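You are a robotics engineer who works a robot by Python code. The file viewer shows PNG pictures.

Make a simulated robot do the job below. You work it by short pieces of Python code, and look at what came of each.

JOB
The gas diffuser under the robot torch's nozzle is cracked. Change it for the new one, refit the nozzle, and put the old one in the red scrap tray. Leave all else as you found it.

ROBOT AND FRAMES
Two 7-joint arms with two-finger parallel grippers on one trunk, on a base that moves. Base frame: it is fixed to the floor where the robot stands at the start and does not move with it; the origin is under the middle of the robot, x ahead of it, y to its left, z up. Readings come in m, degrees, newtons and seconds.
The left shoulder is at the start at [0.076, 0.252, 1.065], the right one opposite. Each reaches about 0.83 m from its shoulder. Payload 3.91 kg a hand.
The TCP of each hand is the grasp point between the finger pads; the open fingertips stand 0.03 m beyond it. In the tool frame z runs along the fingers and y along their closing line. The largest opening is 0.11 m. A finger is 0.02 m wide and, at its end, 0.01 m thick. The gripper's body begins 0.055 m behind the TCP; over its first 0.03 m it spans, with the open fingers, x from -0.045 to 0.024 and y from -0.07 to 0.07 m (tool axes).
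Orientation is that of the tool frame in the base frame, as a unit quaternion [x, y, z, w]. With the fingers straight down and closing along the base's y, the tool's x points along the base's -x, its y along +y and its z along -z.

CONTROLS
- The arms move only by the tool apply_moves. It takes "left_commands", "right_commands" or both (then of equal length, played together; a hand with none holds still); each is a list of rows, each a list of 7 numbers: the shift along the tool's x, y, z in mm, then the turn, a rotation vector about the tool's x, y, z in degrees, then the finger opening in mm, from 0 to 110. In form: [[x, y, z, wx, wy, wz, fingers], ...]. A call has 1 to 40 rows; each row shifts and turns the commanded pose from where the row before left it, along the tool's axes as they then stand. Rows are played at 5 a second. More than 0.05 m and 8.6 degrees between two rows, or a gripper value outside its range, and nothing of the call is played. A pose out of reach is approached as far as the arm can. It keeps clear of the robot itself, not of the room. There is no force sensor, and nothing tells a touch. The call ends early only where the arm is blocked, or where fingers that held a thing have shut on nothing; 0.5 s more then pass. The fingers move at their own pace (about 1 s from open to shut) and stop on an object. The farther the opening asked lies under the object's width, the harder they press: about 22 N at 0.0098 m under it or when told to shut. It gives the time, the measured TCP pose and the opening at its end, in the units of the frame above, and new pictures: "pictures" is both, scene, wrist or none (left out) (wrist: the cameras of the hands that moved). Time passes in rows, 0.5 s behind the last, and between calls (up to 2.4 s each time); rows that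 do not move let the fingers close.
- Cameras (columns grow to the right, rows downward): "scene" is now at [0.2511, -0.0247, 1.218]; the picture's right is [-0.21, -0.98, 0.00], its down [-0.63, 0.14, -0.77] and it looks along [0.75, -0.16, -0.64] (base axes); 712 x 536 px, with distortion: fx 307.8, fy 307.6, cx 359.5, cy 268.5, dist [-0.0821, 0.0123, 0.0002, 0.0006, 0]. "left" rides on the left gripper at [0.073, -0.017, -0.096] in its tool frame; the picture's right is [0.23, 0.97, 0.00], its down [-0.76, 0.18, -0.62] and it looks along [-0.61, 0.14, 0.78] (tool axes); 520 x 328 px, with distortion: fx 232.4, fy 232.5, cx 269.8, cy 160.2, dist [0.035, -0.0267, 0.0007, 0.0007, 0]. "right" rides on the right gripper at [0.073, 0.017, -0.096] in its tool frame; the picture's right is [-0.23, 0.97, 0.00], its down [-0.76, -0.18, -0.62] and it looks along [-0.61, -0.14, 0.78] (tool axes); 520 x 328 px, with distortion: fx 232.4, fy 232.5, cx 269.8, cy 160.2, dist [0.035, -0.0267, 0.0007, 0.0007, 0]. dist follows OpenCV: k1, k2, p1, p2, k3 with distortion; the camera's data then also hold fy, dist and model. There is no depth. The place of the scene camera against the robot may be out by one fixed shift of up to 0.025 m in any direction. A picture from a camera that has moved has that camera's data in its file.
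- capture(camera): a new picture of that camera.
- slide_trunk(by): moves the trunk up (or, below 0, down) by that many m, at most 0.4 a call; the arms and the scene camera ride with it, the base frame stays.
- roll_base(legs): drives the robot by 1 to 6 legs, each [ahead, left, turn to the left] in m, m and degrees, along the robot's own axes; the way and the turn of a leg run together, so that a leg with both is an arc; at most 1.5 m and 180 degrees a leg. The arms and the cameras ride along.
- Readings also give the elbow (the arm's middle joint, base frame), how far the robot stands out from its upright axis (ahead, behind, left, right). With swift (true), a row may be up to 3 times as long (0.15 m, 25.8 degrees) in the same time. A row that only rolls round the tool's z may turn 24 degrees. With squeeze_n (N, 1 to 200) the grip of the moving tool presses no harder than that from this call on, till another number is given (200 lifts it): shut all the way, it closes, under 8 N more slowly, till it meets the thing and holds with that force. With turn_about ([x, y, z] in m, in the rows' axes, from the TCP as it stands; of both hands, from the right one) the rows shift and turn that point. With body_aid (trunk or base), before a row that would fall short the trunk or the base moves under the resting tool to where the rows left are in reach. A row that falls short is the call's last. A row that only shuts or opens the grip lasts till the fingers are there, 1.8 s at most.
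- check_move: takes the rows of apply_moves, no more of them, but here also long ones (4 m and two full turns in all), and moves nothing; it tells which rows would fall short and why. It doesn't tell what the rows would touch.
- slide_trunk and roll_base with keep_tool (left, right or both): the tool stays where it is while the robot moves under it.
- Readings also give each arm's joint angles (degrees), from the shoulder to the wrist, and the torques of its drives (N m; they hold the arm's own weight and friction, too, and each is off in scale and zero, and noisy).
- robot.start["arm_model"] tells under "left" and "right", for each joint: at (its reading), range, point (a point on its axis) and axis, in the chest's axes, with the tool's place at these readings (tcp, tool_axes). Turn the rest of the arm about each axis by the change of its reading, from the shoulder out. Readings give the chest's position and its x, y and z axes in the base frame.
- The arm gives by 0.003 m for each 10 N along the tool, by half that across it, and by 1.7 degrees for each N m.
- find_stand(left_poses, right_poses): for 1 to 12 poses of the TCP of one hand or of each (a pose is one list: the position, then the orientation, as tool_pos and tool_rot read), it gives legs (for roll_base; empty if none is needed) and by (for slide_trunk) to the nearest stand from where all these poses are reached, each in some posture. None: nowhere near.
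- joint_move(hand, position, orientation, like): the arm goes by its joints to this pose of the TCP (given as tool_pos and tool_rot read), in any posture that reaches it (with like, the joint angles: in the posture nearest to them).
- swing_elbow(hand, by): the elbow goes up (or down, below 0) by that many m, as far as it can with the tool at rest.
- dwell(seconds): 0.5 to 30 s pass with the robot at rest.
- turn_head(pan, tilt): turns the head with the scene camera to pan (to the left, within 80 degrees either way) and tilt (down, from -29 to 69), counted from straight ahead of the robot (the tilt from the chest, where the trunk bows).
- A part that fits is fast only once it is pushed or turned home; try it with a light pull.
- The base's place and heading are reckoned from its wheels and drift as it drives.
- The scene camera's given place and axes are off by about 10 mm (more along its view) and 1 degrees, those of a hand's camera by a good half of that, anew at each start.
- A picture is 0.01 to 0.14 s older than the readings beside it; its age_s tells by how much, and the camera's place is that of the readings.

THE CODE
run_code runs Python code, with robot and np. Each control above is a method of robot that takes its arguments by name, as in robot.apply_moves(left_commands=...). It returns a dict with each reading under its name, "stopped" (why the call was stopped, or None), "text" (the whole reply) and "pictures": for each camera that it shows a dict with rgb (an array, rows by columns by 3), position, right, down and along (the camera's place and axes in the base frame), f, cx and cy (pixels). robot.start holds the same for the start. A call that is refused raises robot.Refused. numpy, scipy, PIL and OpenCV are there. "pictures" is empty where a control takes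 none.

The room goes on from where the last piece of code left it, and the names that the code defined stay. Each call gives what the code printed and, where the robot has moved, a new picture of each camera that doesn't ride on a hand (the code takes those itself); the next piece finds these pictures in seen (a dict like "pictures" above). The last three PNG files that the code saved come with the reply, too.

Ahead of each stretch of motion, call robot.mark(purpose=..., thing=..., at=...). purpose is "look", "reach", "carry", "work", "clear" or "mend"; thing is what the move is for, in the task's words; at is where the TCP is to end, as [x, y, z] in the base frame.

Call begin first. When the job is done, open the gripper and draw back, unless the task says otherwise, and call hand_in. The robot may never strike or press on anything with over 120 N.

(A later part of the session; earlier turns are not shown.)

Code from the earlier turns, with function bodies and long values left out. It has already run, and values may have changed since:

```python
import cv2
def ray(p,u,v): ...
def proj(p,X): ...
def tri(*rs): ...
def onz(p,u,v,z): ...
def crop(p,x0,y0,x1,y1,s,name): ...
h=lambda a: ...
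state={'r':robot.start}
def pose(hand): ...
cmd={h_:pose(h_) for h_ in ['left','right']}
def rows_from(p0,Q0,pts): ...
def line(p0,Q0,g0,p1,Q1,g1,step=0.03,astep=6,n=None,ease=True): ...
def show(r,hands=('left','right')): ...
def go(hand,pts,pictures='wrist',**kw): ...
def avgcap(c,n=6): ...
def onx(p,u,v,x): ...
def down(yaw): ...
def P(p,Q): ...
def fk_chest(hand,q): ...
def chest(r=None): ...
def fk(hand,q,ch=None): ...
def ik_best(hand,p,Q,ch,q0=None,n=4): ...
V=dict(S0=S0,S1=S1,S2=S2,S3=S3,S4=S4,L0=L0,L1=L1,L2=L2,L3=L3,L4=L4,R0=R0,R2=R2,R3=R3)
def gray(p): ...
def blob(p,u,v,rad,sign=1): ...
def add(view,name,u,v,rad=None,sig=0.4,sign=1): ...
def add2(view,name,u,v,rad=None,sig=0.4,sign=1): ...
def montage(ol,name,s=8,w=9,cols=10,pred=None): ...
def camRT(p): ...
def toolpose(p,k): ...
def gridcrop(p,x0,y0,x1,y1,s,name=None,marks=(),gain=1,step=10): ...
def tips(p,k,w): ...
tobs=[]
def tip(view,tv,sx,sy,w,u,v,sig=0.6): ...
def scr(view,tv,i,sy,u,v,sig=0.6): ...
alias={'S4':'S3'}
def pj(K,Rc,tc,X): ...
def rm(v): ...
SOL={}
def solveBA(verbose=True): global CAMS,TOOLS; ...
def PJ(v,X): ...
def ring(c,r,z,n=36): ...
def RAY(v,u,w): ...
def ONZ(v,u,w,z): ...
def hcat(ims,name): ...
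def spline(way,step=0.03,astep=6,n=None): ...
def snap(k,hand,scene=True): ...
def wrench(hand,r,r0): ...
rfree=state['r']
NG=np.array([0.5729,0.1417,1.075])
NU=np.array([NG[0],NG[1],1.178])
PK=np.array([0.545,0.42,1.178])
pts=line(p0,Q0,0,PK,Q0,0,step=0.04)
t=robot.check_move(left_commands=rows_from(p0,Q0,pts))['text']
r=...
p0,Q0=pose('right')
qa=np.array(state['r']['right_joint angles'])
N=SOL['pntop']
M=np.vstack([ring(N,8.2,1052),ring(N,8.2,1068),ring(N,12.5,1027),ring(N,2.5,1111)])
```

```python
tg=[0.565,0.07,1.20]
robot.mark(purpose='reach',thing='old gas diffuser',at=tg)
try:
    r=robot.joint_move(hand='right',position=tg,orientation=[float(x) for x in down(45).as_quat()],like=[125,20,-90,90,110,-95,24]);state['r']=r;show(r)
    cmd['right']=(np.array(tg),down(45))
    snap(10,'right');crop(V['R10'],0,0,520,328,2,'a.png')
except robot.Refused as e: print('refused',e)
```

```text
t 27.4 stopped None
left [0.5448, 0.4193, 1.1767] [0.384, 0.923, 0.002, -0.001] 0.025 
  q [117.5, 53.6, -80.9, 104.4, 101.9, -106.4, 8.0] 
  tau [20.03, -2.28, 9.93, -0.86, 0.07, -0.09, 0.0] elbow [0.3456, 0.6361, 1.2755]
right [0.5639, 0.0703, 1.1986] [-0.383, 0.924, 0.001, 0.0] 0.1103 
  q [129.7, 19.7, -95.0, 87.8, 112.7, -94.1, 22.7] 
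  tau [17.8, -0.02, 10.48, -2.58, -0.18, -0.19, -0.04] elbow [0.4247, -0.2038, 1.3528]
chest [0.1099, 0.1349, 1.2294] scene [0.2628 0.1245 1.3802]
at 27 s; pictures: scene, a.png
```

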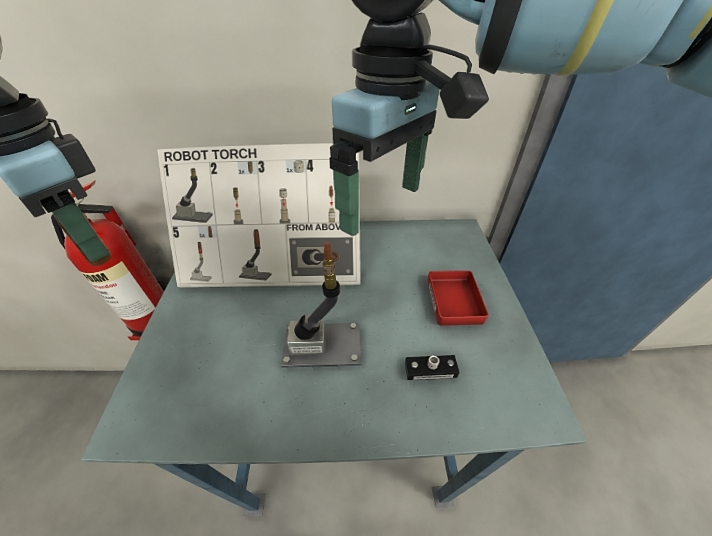

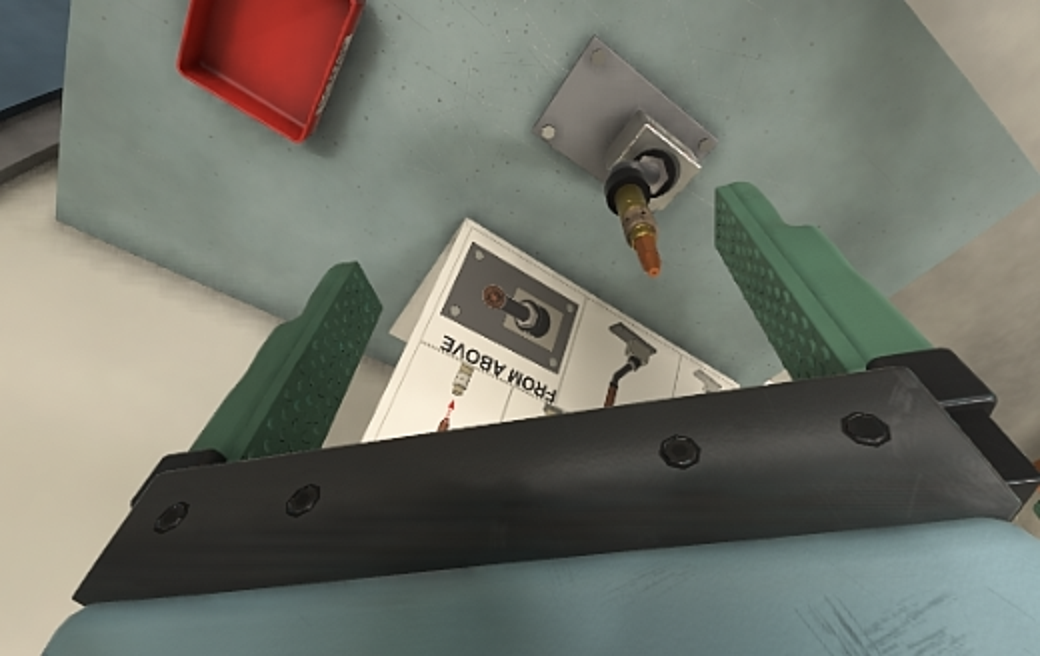

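```python
RAD={'NR':6,'NL':6,'FR':6,'FL':6,'BL':5.5,'BR':5.5,'sTR':4.6,'sBR':4.6,'sBL':4.6,'sTL':4.6}
def auto(v,names):
    for n in names:
        X=SOL['p'+n];u,w=PJ(v,X)[0];R,t=CAMS[alias.get(v,v)];z=(X-t)@R[:,2]
        add(v,n,u,w,RAD[n]*V[v]['f']/z)
solveBA(False)
auto('R10',['NR','FR','NL','sTR','sBR','sBL','sTL']);add2('R10','ntop',654,270.5)
tip('S10','R10',1,-1,.11,414.5,192,1.5)
tobs.pop()
solveBA()
p0,Q0=cmd['right'];N=SOL['pntop'];H=np.array([N[0]/1000,N[1]/1000,1.155])
robot.mark(purpose='reach',thing='old gas diffuser',at=list(H))
r=go('right',line(p0,Q0,110,H,Q0,40,step=0.02),pictures='none')
snap(11,'right');solveBA(False)
def torchM():
    N=SOL['pntop'];return np.vstack([ring(N,8.5,1058),ring(N,8.5,1076),ring(N,12.5,1027),ring(N,2.5,N[2],12)])
M=torchM()
hcat([gridcrop(V['S11'],295,190,365,310,7,gain=1.3),gridcrop(V['R11'],220,40,320,150,8,gain=1.3,marks=PJ('R11',M)),gridcrop(V['R10'],295,75,345,150,8,gain=1.3,marks=PJ('R10',M))],'a.png')
crop(V['R11'],0,0,520,328,2,'b.png')
```

```text
cost 28.522389205991967 n 177
cS [-6.3   4.18 -1.71  0.25  0.01 -0.24] +- [2.39 3.34 2.81 0.18 0.14 0.11]
cL [-5.77  0.11 -0.29  0.   -0.06  0.32] +- [0.28 0.55 1.   0.13 0.11 0.07]
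cR [ 2.69 -0.88 -1.44 -0.26  0.06 -0.43] +- [0.25 0.56 0.99 0.14 0.11 0.08]
sh [-3.58 -5.46 -2.81] +- [2.07 2.5  3.6 ]
drift [-3.3  -4.9   0.18] +- [0.7  1.38 0.12]
g [  9.47   0.26  29.93  23.05  24.92  45.38 -63.33] +- [0.14 0.29 0.69 0.42 0.23 0.39 0.9 ]
pBL [506.84   5.45 881.46] +- [0.93 0.69 1.45]
pBR [504.08 -58.74 881.67] +- [0.97 0.75 1.47]
pFL [612.57 229.12 869.21] +- [1.52 0.91 2.29]
pFR [605.71 106.07 871.99] +- [1.09 0.68 1.69]
pNL [541.24 232.26 871.69] +- [0.9  0.64 1.4 ]
pNR [536.23 109.33 871.61] +- [0.89 0.62 1.41]
pdtop [505.16 -26.36 894.63] +- [0.95 0.71 1.45]
pntop [ 572.81  140.8  1110.25] +- [0.62 0.46 1.09]
psBL [745.93 224.59 889.5 ] +- [1.67 0.88 2.19]
psBR [738.83 108.56 889.77] +- [1.31 0.74 1.75]
psTL [779.22 222.72 946.68] +- [2.44 1.04 2.82]
psTR [772.15 106.6  946.86] +- [1.34 0.73 1.67]
psgBR [722.03  82.76 861.93] +- [1.63 0.92 2.1 ]
t 29.0 stopped None
right [0.5738, 0.1423, 1.1536] [-0.383, 0.924, -0.001, -0.002] 0.0397 
  q [125.7, 8.4, -96.9, 80.0, 110.3, -90.0, 25.2] 
  tau [18.4, 0.86, 10.58, -2.5, -0.09, -0.05, -0.05] elbow [0.4438, -0.139, 1.3325]
  err mm [ 1.   1.5 -1.4] deg [-0.19  0.17  0.03]
chest [0.1102, 0.1342, 1.2297] scene [0.2639 0.1246 1.3791]
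at 29 s; pictures: scene, a.png, b.png
```

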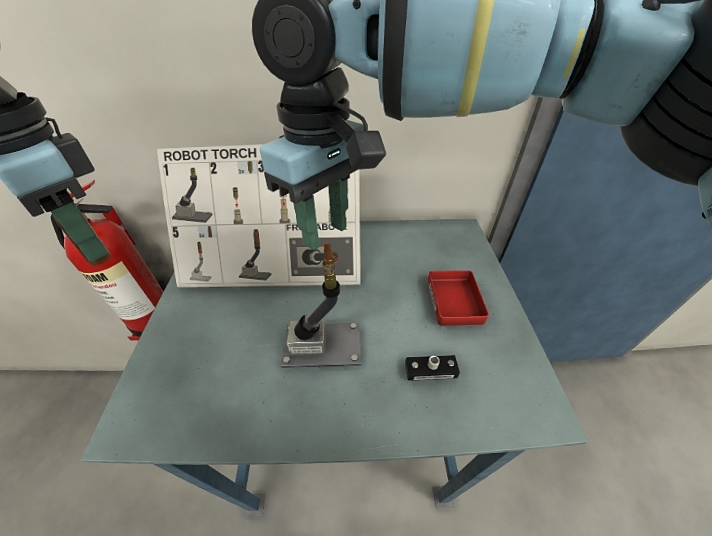

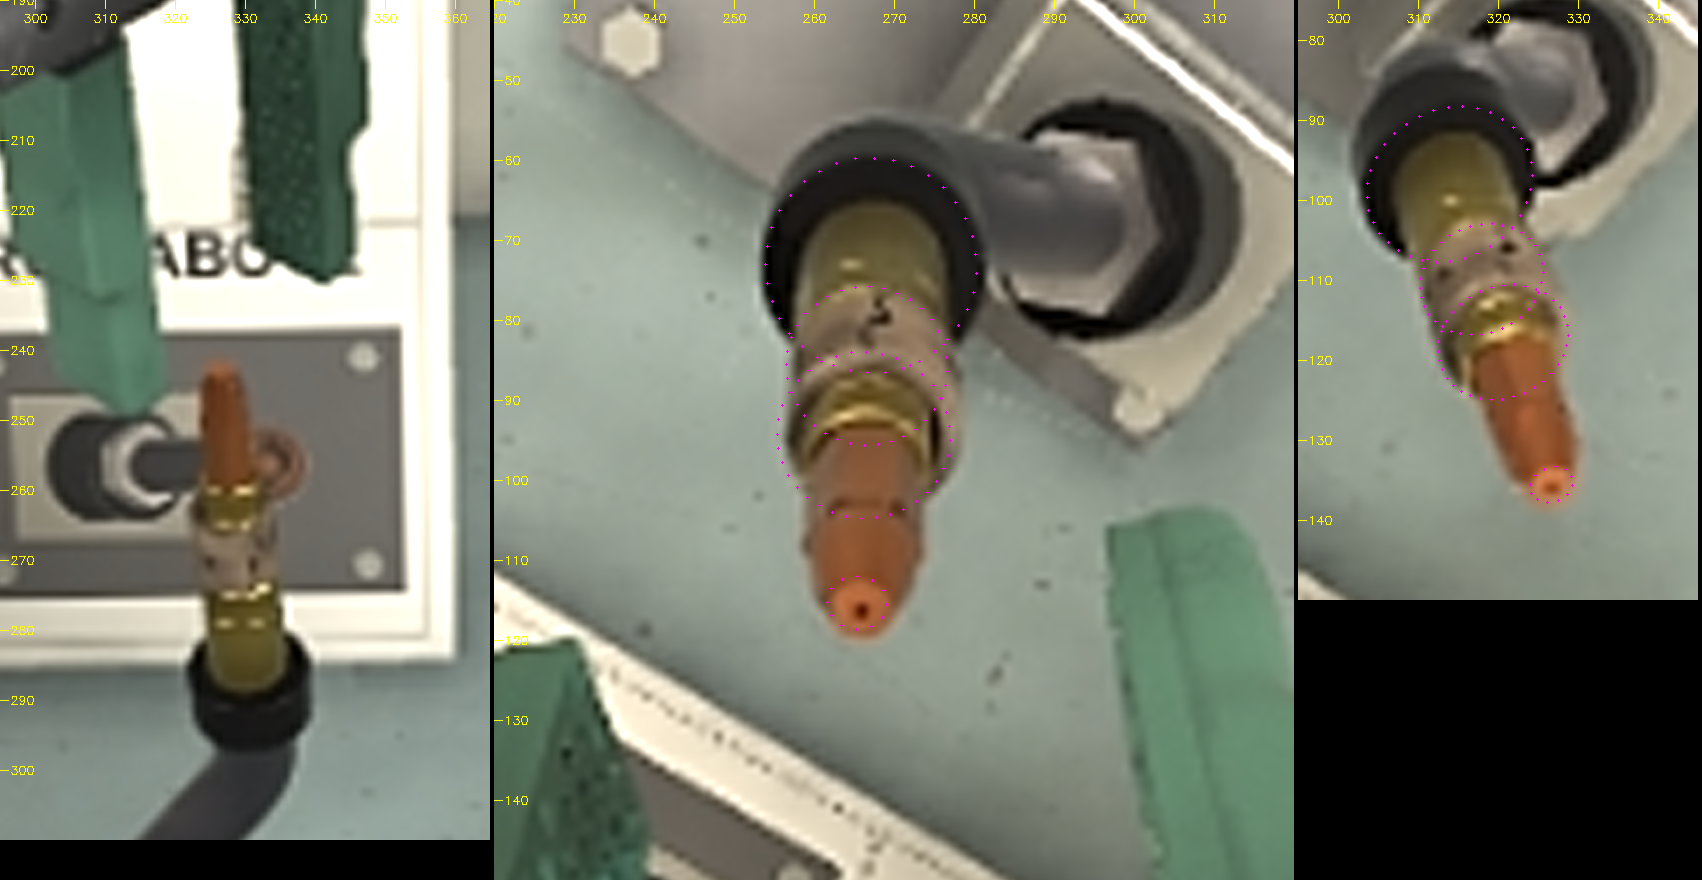

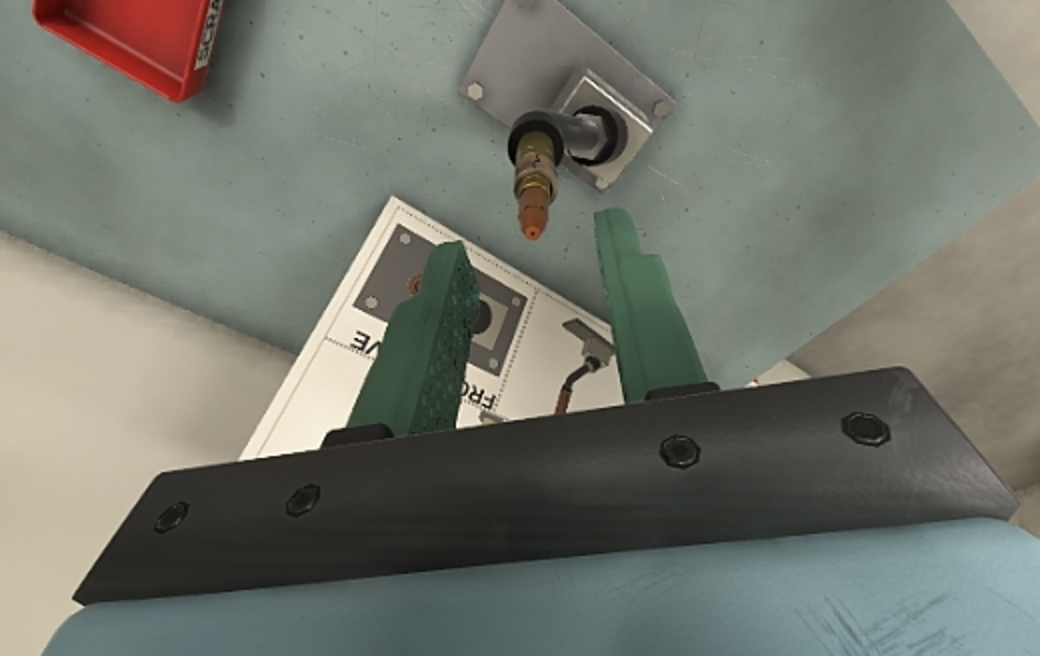

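```python
auto('R11',['FR','NL','sTR','sBR','sBL','sTL']);add('R11','ntop',266,116.2);add('R10','ntop',326.7,135.8)
tip('R11','R11',1,1,.0397,296.4,105.6);tip('R11','R11',1,-1,.0397,230.3,119.6)
tip('S11','R11',1,-1,.0397,341.6,230.6)
solveBA(False)
R,t=TOOLS['R11'];N=SOL['pntop'];print(N,t,R.T@(N-t))
p0,Q0=cmd['right']
off=t/1000-p0;print('off',off*1000)
DG=np.array([N[0]/1000-off[0]*0.6,N[1]/1000-off[1]*0.6,1.093])
robot.mark(purpose='reach',thing='old gas diffuser',at=list(DG))
r=go('right',line(p0,Q0,40,DG,Q0,32,step=0.016),pictures='none');rfreeR=r
snap(12,'right');solveBA(False);M=torchM()
hcat([gridcrop(V['S12'],295,210,365,310,7,gain=1.3),gridcrop(V['R12'],220,70,320,190,8,gain=1.3,marks=PJ('R12',M))],'a.png')
crop(V['R12'],0,0,520,328,2,'b.png')
```

```text
[ 572.84479788  141.1178629  1110.74729168] [ 572.69434646  141.66186521 1153.9306113 ] [ 0.05931243 -0.49089288 43.18417735]
off [-0.11898015  0.85884449 -1.0693887 ]
t 30.9 stopped None
right [0.5728, 0.1416, 1.0929] [-0.382, 0.924, 0.0, -0.002] 0.0328 
  q [121.8, 8.7, -101.5, 83.2, 107.1, -83.5, 26.8] 
  tau [18.39, 0.37, 10.47, -1.71, -0.05, -0.02, -0.03] elbow [0.4487, -0.1428, 1.3068]
  err mm [-0.1  1.  -0.1] deg [-0.09  0.21 -0.08]
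chest [0.1104, 0.1341, 1.2293] scene [0.2643 0.1244 1.3787]
at 31 s; pictures: scene, a.png, b.png
```

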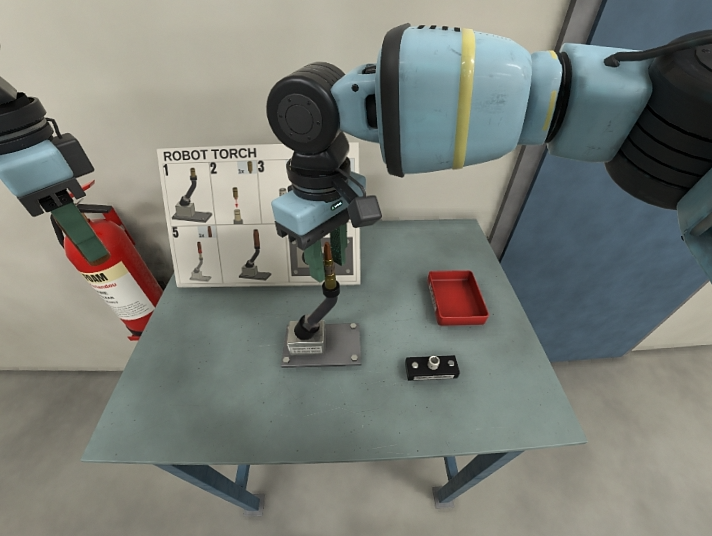

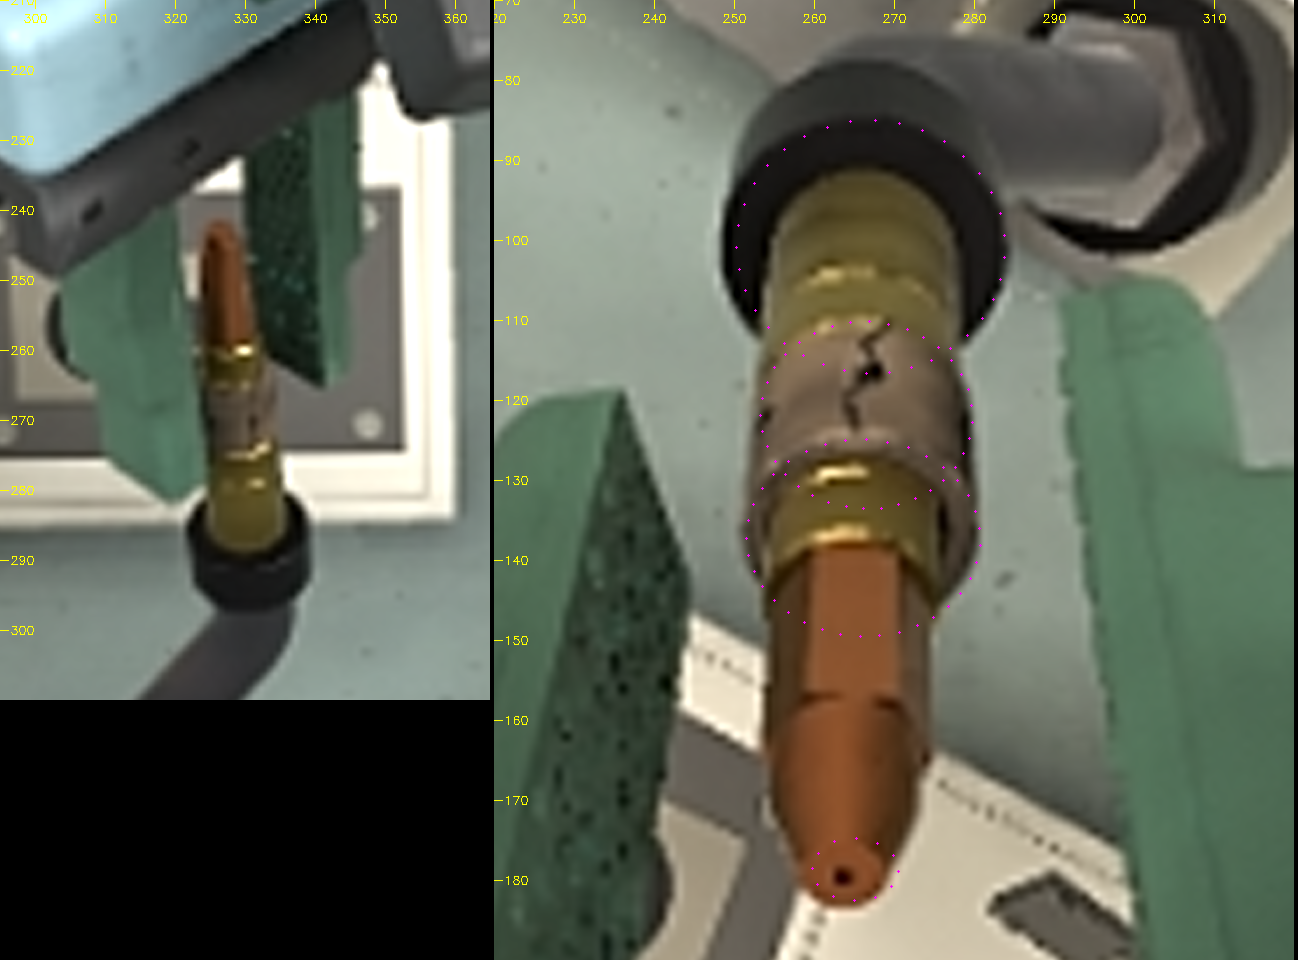

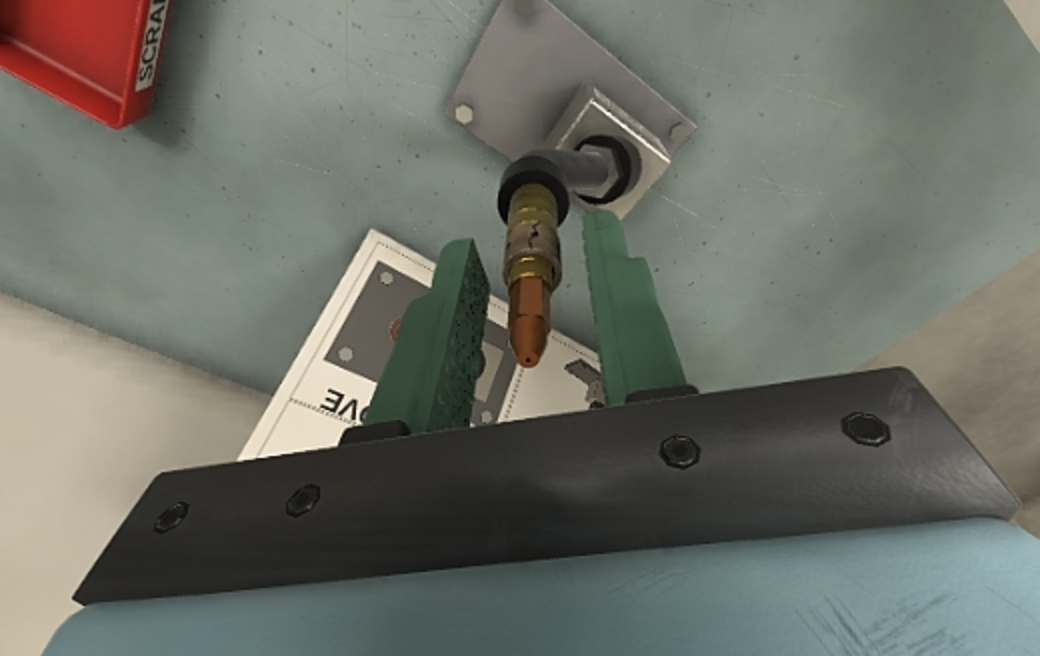

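```python
auto('R12',['FR','sTR','sBR','sTL']);add('R12','ntop',263.7,179.5)
tip('R12','R12',1,1,.0328,290.5,106.9);tip('R12','R12',1,-1,.0328,236,118.4);tip('S12','R12',1,-1,.0328,341.3,265.5)
scr('S12','R12',1,1,308.3,240.4);scr('S12','R12',0,1,321.8,231.4)
solveBA(False);R,t=TOOLS['R12'];N=SOL['pntop'];print(N,t,R.T@(N-t),R.T@(np.array([N[0],N[1],1067])-t))
p0,Q0=cmd['right'];DG=p0+[0.0002,-0.0005,-0.001]
robot.mark(purpose='reach',thing='old gas diffuser',at=list(DG))
r=go('right',[(DG,Q0,26),(DG,Q0,0)],pictures='none',squeeze_n=16);print(wrench('right',r,rfreeR))
snap(13,'right')
if 0.012<r['right_grip_width']<0.019:
    robot.mark(purpose='work',thing='old gas diffuser',at=list(DG+[0,0,0.016]))
    r=go('right',line(DG,Q0,0,DG+[0,0,0.016],Q0,0,n=5),pictures='none');print(wrench('right',r,rfreeR))
snap(14,'right')
hcat([gridcrop(V['S14'],295,210,365,310,7,gain=1.3),gridcrop(V['R13'],230,70,305,190,7,gain=1.3),gridcrop(V['R14'],230,70,305,190,7,gain=1.3)],'a.png')
```

```text
[ 572.82948092  140.98520391 1111.1590799 ] [ 573.15263775  141.72651886 1092.04089512] [  0.84460041  -0.25266636 -19.11496213] [ 0.63146295 -0.3541642  25.04348676]
t 32.2 stopped None
right [0.573, 0.1413, 1.0923] [-0.382, 0.924, -0.001, 0.001] 0.0164 
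  q [121.7, 8.8, -101.5, 83.5, 106.8, -83.3, 26.9] 
  tau [18.43, 0.43, 10.65, -2.06, -0.09, -0.3, -0.03] elbow [0.4507, -0.1389, 1.3092]
  err mm [-0.1  1.2  0.3] deg [-0.06 -0.15 -0.08]
[-0.2 -1.3  1. ]
chest [0.1104, 0.1342, 1.2293] scene [0.2643 0.1246 1.3787]
t 33.5 stopped None
right [0.5728, 0.1428, 1.1079] [-0.382, 0.924, 0.0, 0.002] 0.0164 
  q [122.8, 9.0, -100.3, 83.0, 107.7, -84.8, 26.5] 
  tau [19.39, 1.46, 10.45, -2.42, -0.29, -0.97, -0.06] elbow [0.4497, -0.1425, 1.3154]
  err mm [-0.3  2.7 -0.1] deg [ 0.09 -0.21 -0.08]
[-0.4 -4.9  3. ]
chest [0.1105, 0.1346, 1.2293] scene [0.2644 0.125  1.3787]
at 34 s; pictures: scene, a.png
```

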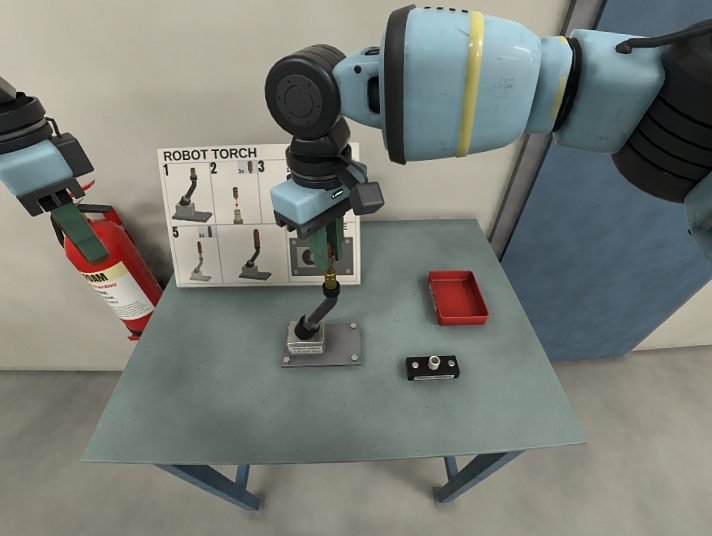

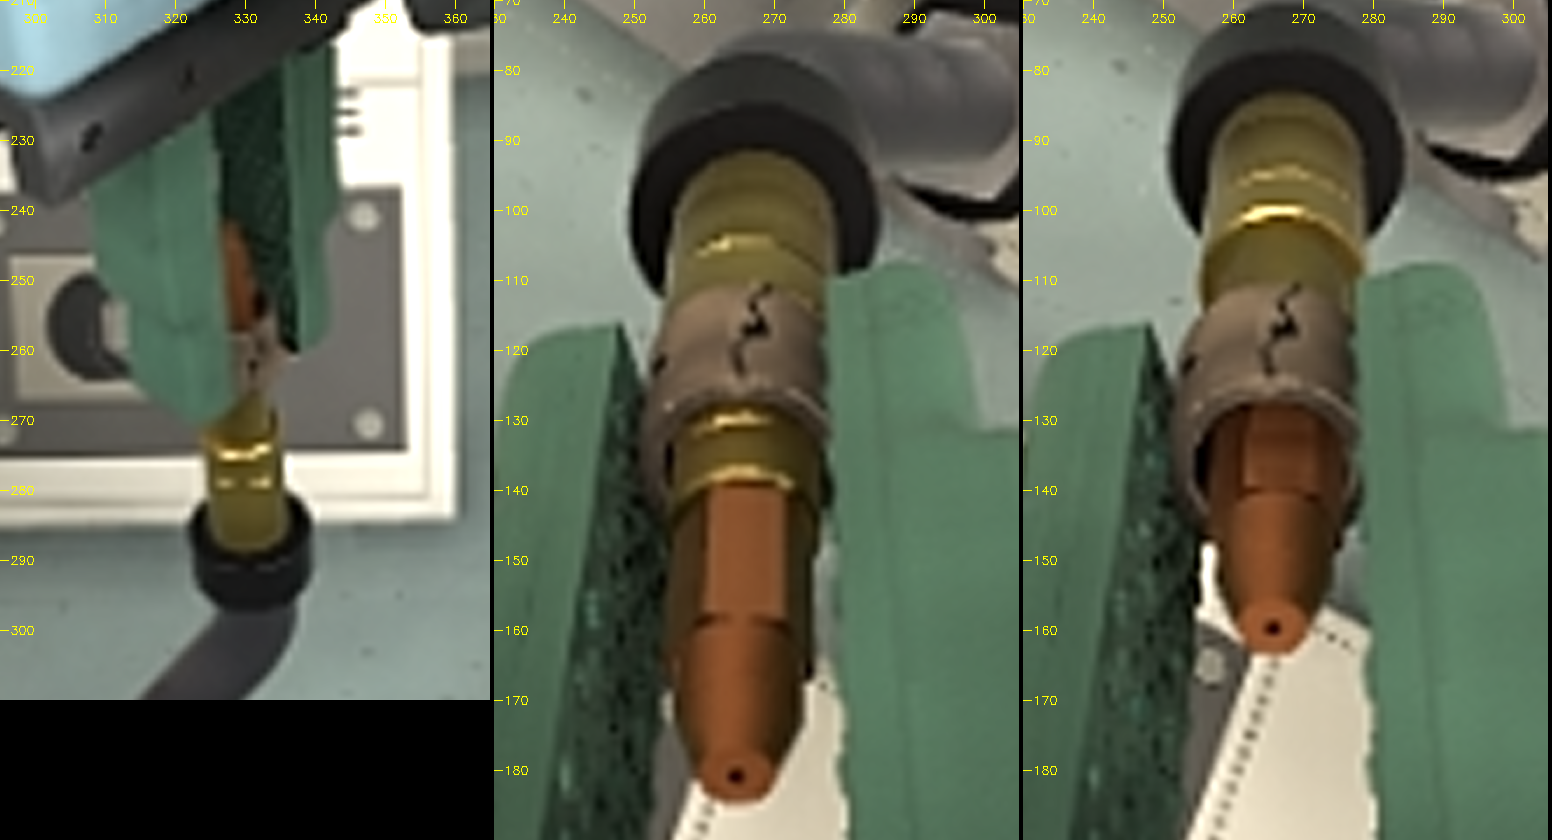

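```python
p0,Q0=cmd['right'];DU=np.array([0.5727,0.1409,1.162])
robot.mark(purpose='work',thing='old gas diffuser',at=list(DU))
r=go('right',spline([(p0,Q0,0),([DU[0],DU[1],1.115],Q0,0),(DU,Q0,0)],step=0.009),pictures='none');print(wrench('right',r,rfreeR))
snap(15,'right')
hcat([gridcrop(V['S15'],295,190,365,310,7,gain=1.3),gridcrop(V['R15'],230,50,305,170,7,gain=1.3)],'a.png')
for a,b in [((749,425),(690,250)),((873,424),(586,266)),((922,559),(572,134)),((778,561),(694,114))]:
    print(tri(RAY('S3',180+(a[0]-1)/3,130+(a[1]-1)/3),RAY('R3',h(b[0]),h(b[1]))))
```

```text
t 35.6 stopped None
right [0.571, 0.142, 1.1618] [-0.383, 0.924, 0.0, -0.001] 0.0164 
  q [127.0, 8.3, -97.5, 79.8, 111.5, -89.8, 24.9] 
  tau [18.73, 0.52, 10.58, -2.37, -0.02, -0.18, 0.02] elbow [0.4413, -0.1364, 1.3427]
  err mm [-1.7  1.1 -0.2] deg [-0.04  0.11  0.03]
[-0.2 -0.8  1.2]
chest [0.1101, 0.1341, 1.2297] scene [0.2639 0.1245 1.3791]
(array([717.5542, -71.4026, 894.0893]), [0.4535, 0.4535])
(array([ 717.6067, -168.7911,  887.0727]), [0.4246, 0.4246])
(array([ 592.2474, -159.2743,  886.8024]), [0.7554, 0.7554])
(array([599.5383, -63.2252, 886.3143]), [1.0973, 1.0973])
at 36 s; pictures: scene, a.png
```

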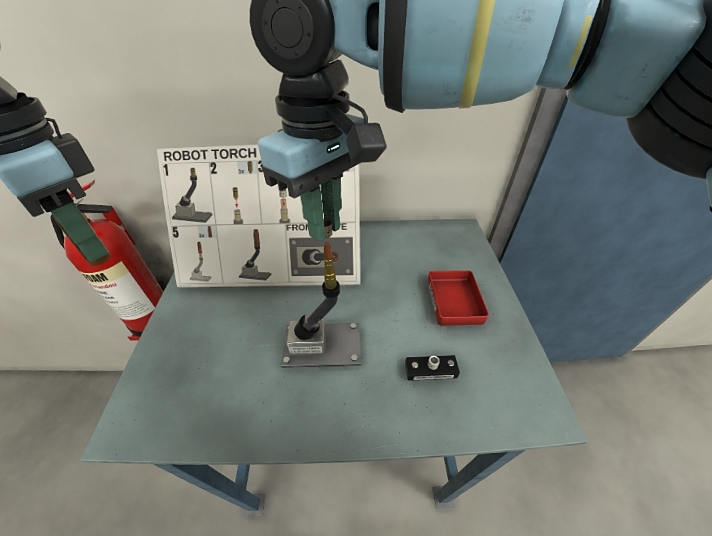

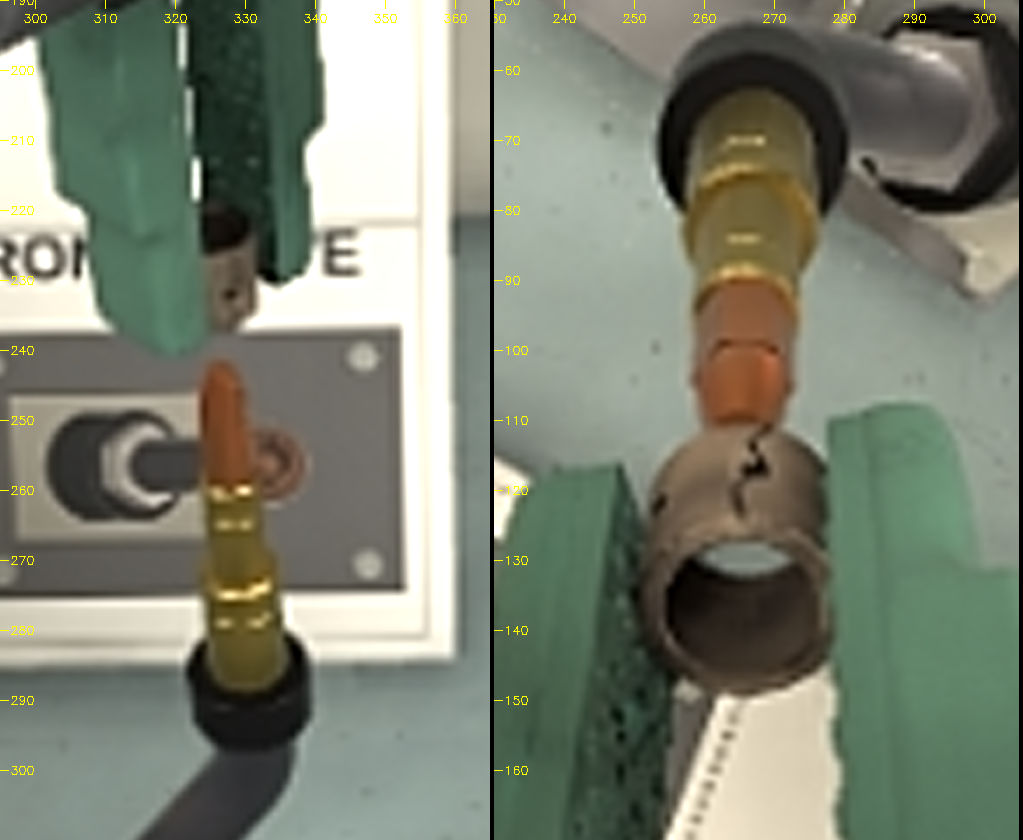

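```python
p0,Q0=cmd['right'];TY=np.array([0.650,-0.115,0.899])
pts=spline([(p0,Q0,0),([0.59,0.05,1.15],Q0,0),([0.635,-0.085,1.05],Q0,0),([TY[0],TY[1],0.95],Q0,0),(TY,Q0,0)],step=0.036)
t=robot.check_move(right_commands=rows_from(p0,Q0,pts))['text'];print(t,len(pts))
if 'every row' in t:
    robot.mark(purpose='carry',thing='old gas diffuser',at=list(TY))
    r=go('right',pts,pictures='none')
    snap(16,'right');solveBA(False)
    crop(V['R16'],0,0,520,328,2,'b.png');gridcrop(V['S16'],400,230,520,390,6,'a.png',gain=1.2)
```

```text
every row is in reach 17
t 39.5 stopped None
right [0.6483, -0.1132, 0.8993] [-0.382, 0.924, 0.0, 0.0] 0.0164 
  q [103.0, 34.6, -110.4, 77.3, 92.8, -68.3, -2.6] 
  tau [19.06, -0.02, 10.24, -0.71, -0.18, 0.02, 0.01] elbow [0.4178, -0.2831, 1.2008]
  err mm [-1.7  1.8  0.3] deg [ 0.    0.   -0.08]
chest [0.1099, 0.1342, 1.2301] scene [0.2635 0.1246 1.3795]
at 39 s; pictures: scene, b.png, a.png
```

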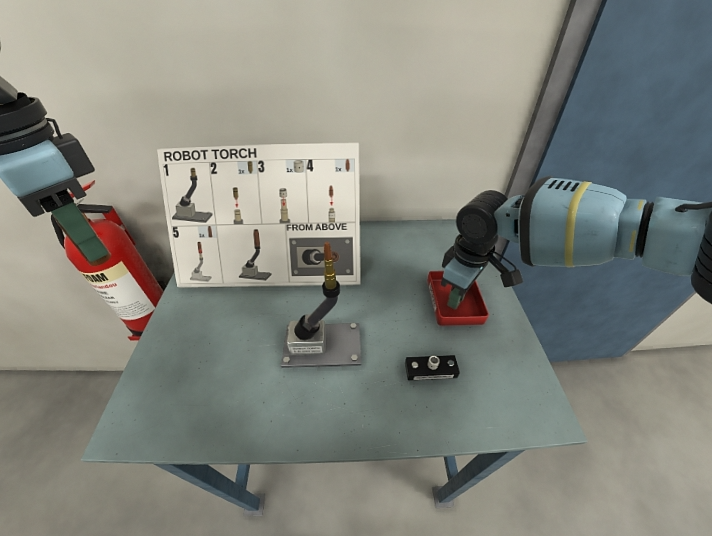

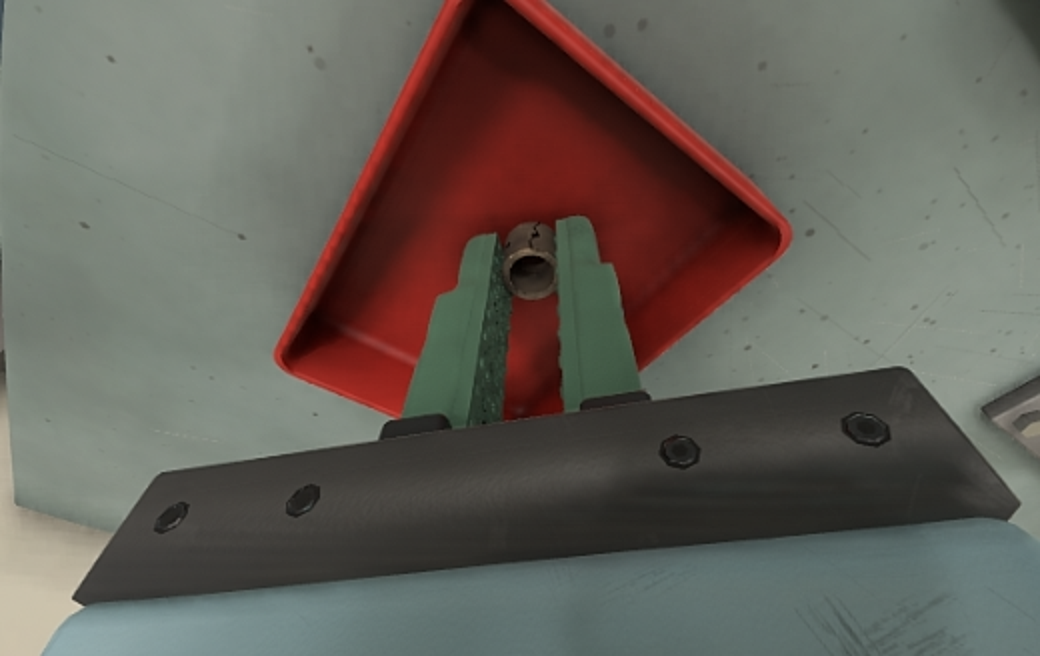

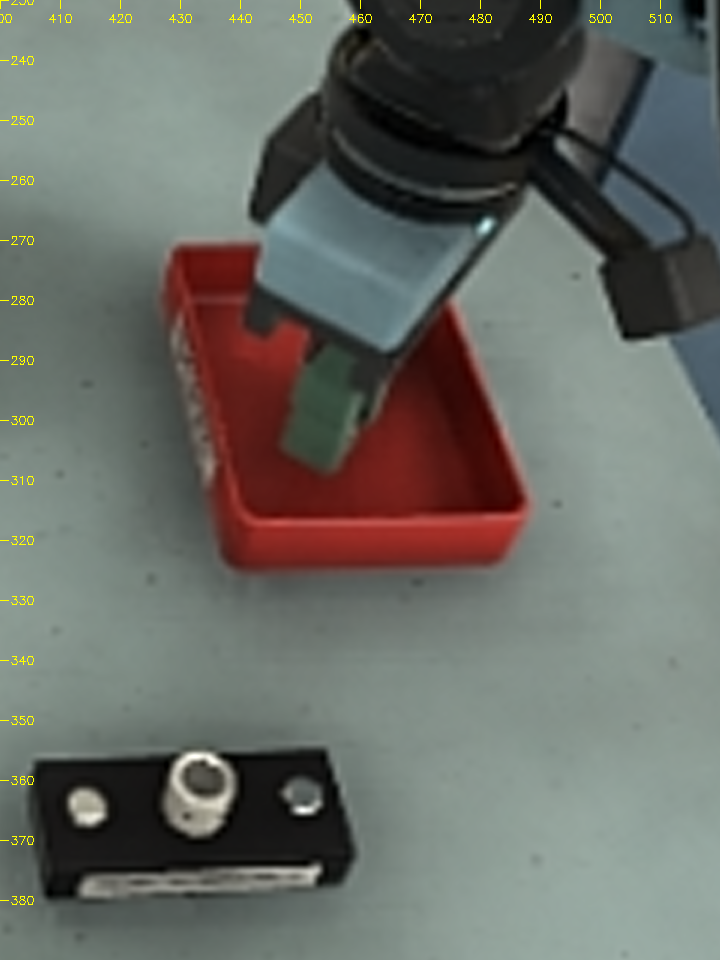

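```python
def ortho(v,z,x0,x1,y0,y1,res=1.0):
    X,Y=np.meshgrid(np.arange(x0,x1,res),np.arange(y0,y1,res));uv=PJ(v,np.c_[X.ravel(),Y.ravel(),np.full(X.size,z)]).astype(np.float32)
    return cv2.remap(gray(V[v]),uv[:,0].reshape(X.shape),uv[:,1].reshape(X.shape),cv2.INTER_CUBIC)
def bp(a): return cv2.GaussianBlur(a,(0,0),1.2)-cv2.GaussianBlur(a,(0,0),4)
for v in ['R3','R10','R12','S3']:
    zs=np.arange(848,872,1.);sc=[np.corrcoef(bp(ortho('R16',z,600,690,-40,40)).ravel(),bp(ortho(v,z,600,690,-40,40)).ravel())[0,1] for z in zs]
    print(v,zs[np.argmax(sc)],max(sc))
```

```text
R3 849.0 0.07868707263227484
R10 859.0 0.21085661399229047
R12 858.0 0.03775966835232666
S3 858.0 0.19542672007415163
at 39 s; pictures: none, as the robot has not moved
```

```python
ims=[]
for v in ['R16','R3','R10','S3']:
    a=ortho(v,860,560,760,-260,80,0.5);b=cv2.GaussianBlur(a,(0,0),1.5)-cv2.GaussianBlur(a,(0,0),10)
    ims.append(np.repeat(np.clip(128+b*12,0,255).astype(np.uint8)[...,None],3,2))
hcat(ims,'a.png')
```

```text
at 39 s; pictures: a.png
```

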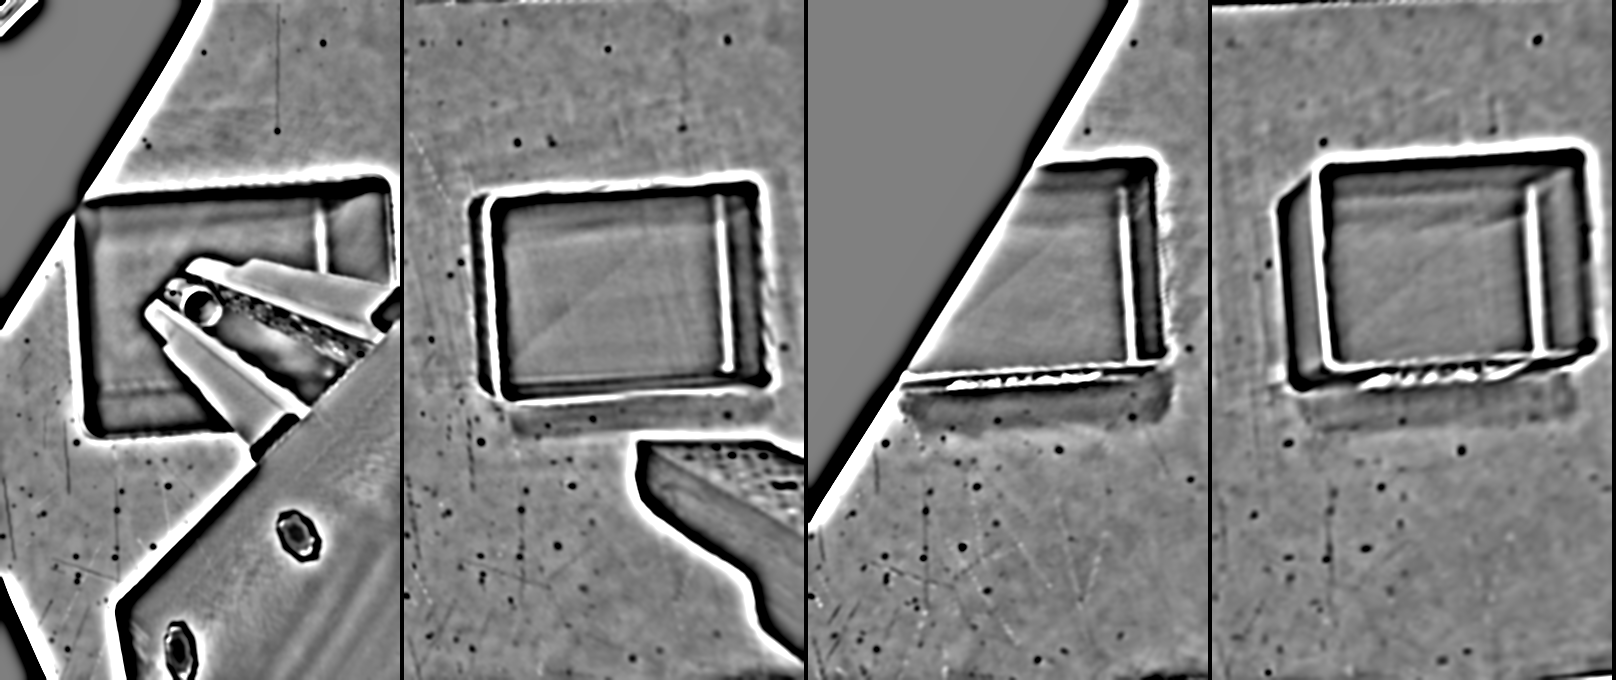

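```python
p0,Q0=cmd['right'];p1=p0-[0,0,0.0025]
robot.mark(purpose='clear',thing='old gas diffuser',at=list(p1))
r=go('right',[(p1,Q0,0),(p1,Q0,0),(p1,Q0,34)],pictures='none')
V['Rrel']=avgcap('right',2)
D=SOL['pdtop']/1000;H=np.array([D[0]+0.0005,D[1]-0.001,0.945])
pts=spline([(p1,Q0,34),(p1+[0,0,0.035],Q0,34),([0.60,-0.085,0.972],Q0,34),([0.53,-0.042,0.97],Q0,34),(H,Q0,34)],step=0.026)
robot.mark(purpose='reach',thing='new gas diffuser',at=list(H))
r=go('right',pts,pictures='none')
snap(17,'right');solveBA(False)
D=SOL['pdtop'];M=np.vstack([ring(D,8.3,D[2]),ring(D,8.3,D[2]-17.5)])
crop(V['R17'],0,0,520,328,2,'b.png');hcat([gridcrop(V['S17'],390,260,510,390,6,gain=1.2),gridcrop(V['R17'],200,50,330,170,7,marks=PJ('R17',M))],'a.png')
```

```text
t 40.3 stopped None
right [0.6487, -0.1133, 0.8958] [-0.382, 0.924, 0.0, 0.0] 0.0336 
  q [102.7, 34.5, -110.4, 77.0, 92.6, -68.1, -2.7] 
  tau [19.3, -0.53, 10.36, -0.75, -0.08, -0.15, -0.01] elbow [0.4165, -0.2848, 1.1975]
  err mm [-1.3  1.7 -0.7] deg [ 0.    0.   -0.08]
t 43.2 stopped None
right [0.5051, -0.0279, 0.9459] [-0.382, 0.924, 0.0, 0.0] 0.0336 
  q [110.2, 38.0, -111.4, 114.4, 85.5, -71.6, 31.3] 
  tau [16.45, -0.53, 10.91, -0.12, -0.09, -0.05, 0.01] elbow [0.4071, -0.3042, 1.235]
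  err mm [-0.6 -0.5  0.9] deg [ 0.    0.   -0.08]
chest [0.1102, 0.1342, 1.2296] scene [0.264  0.1246 1.379 ]
at 43 s; pictures: scene, b.png, a.png
```

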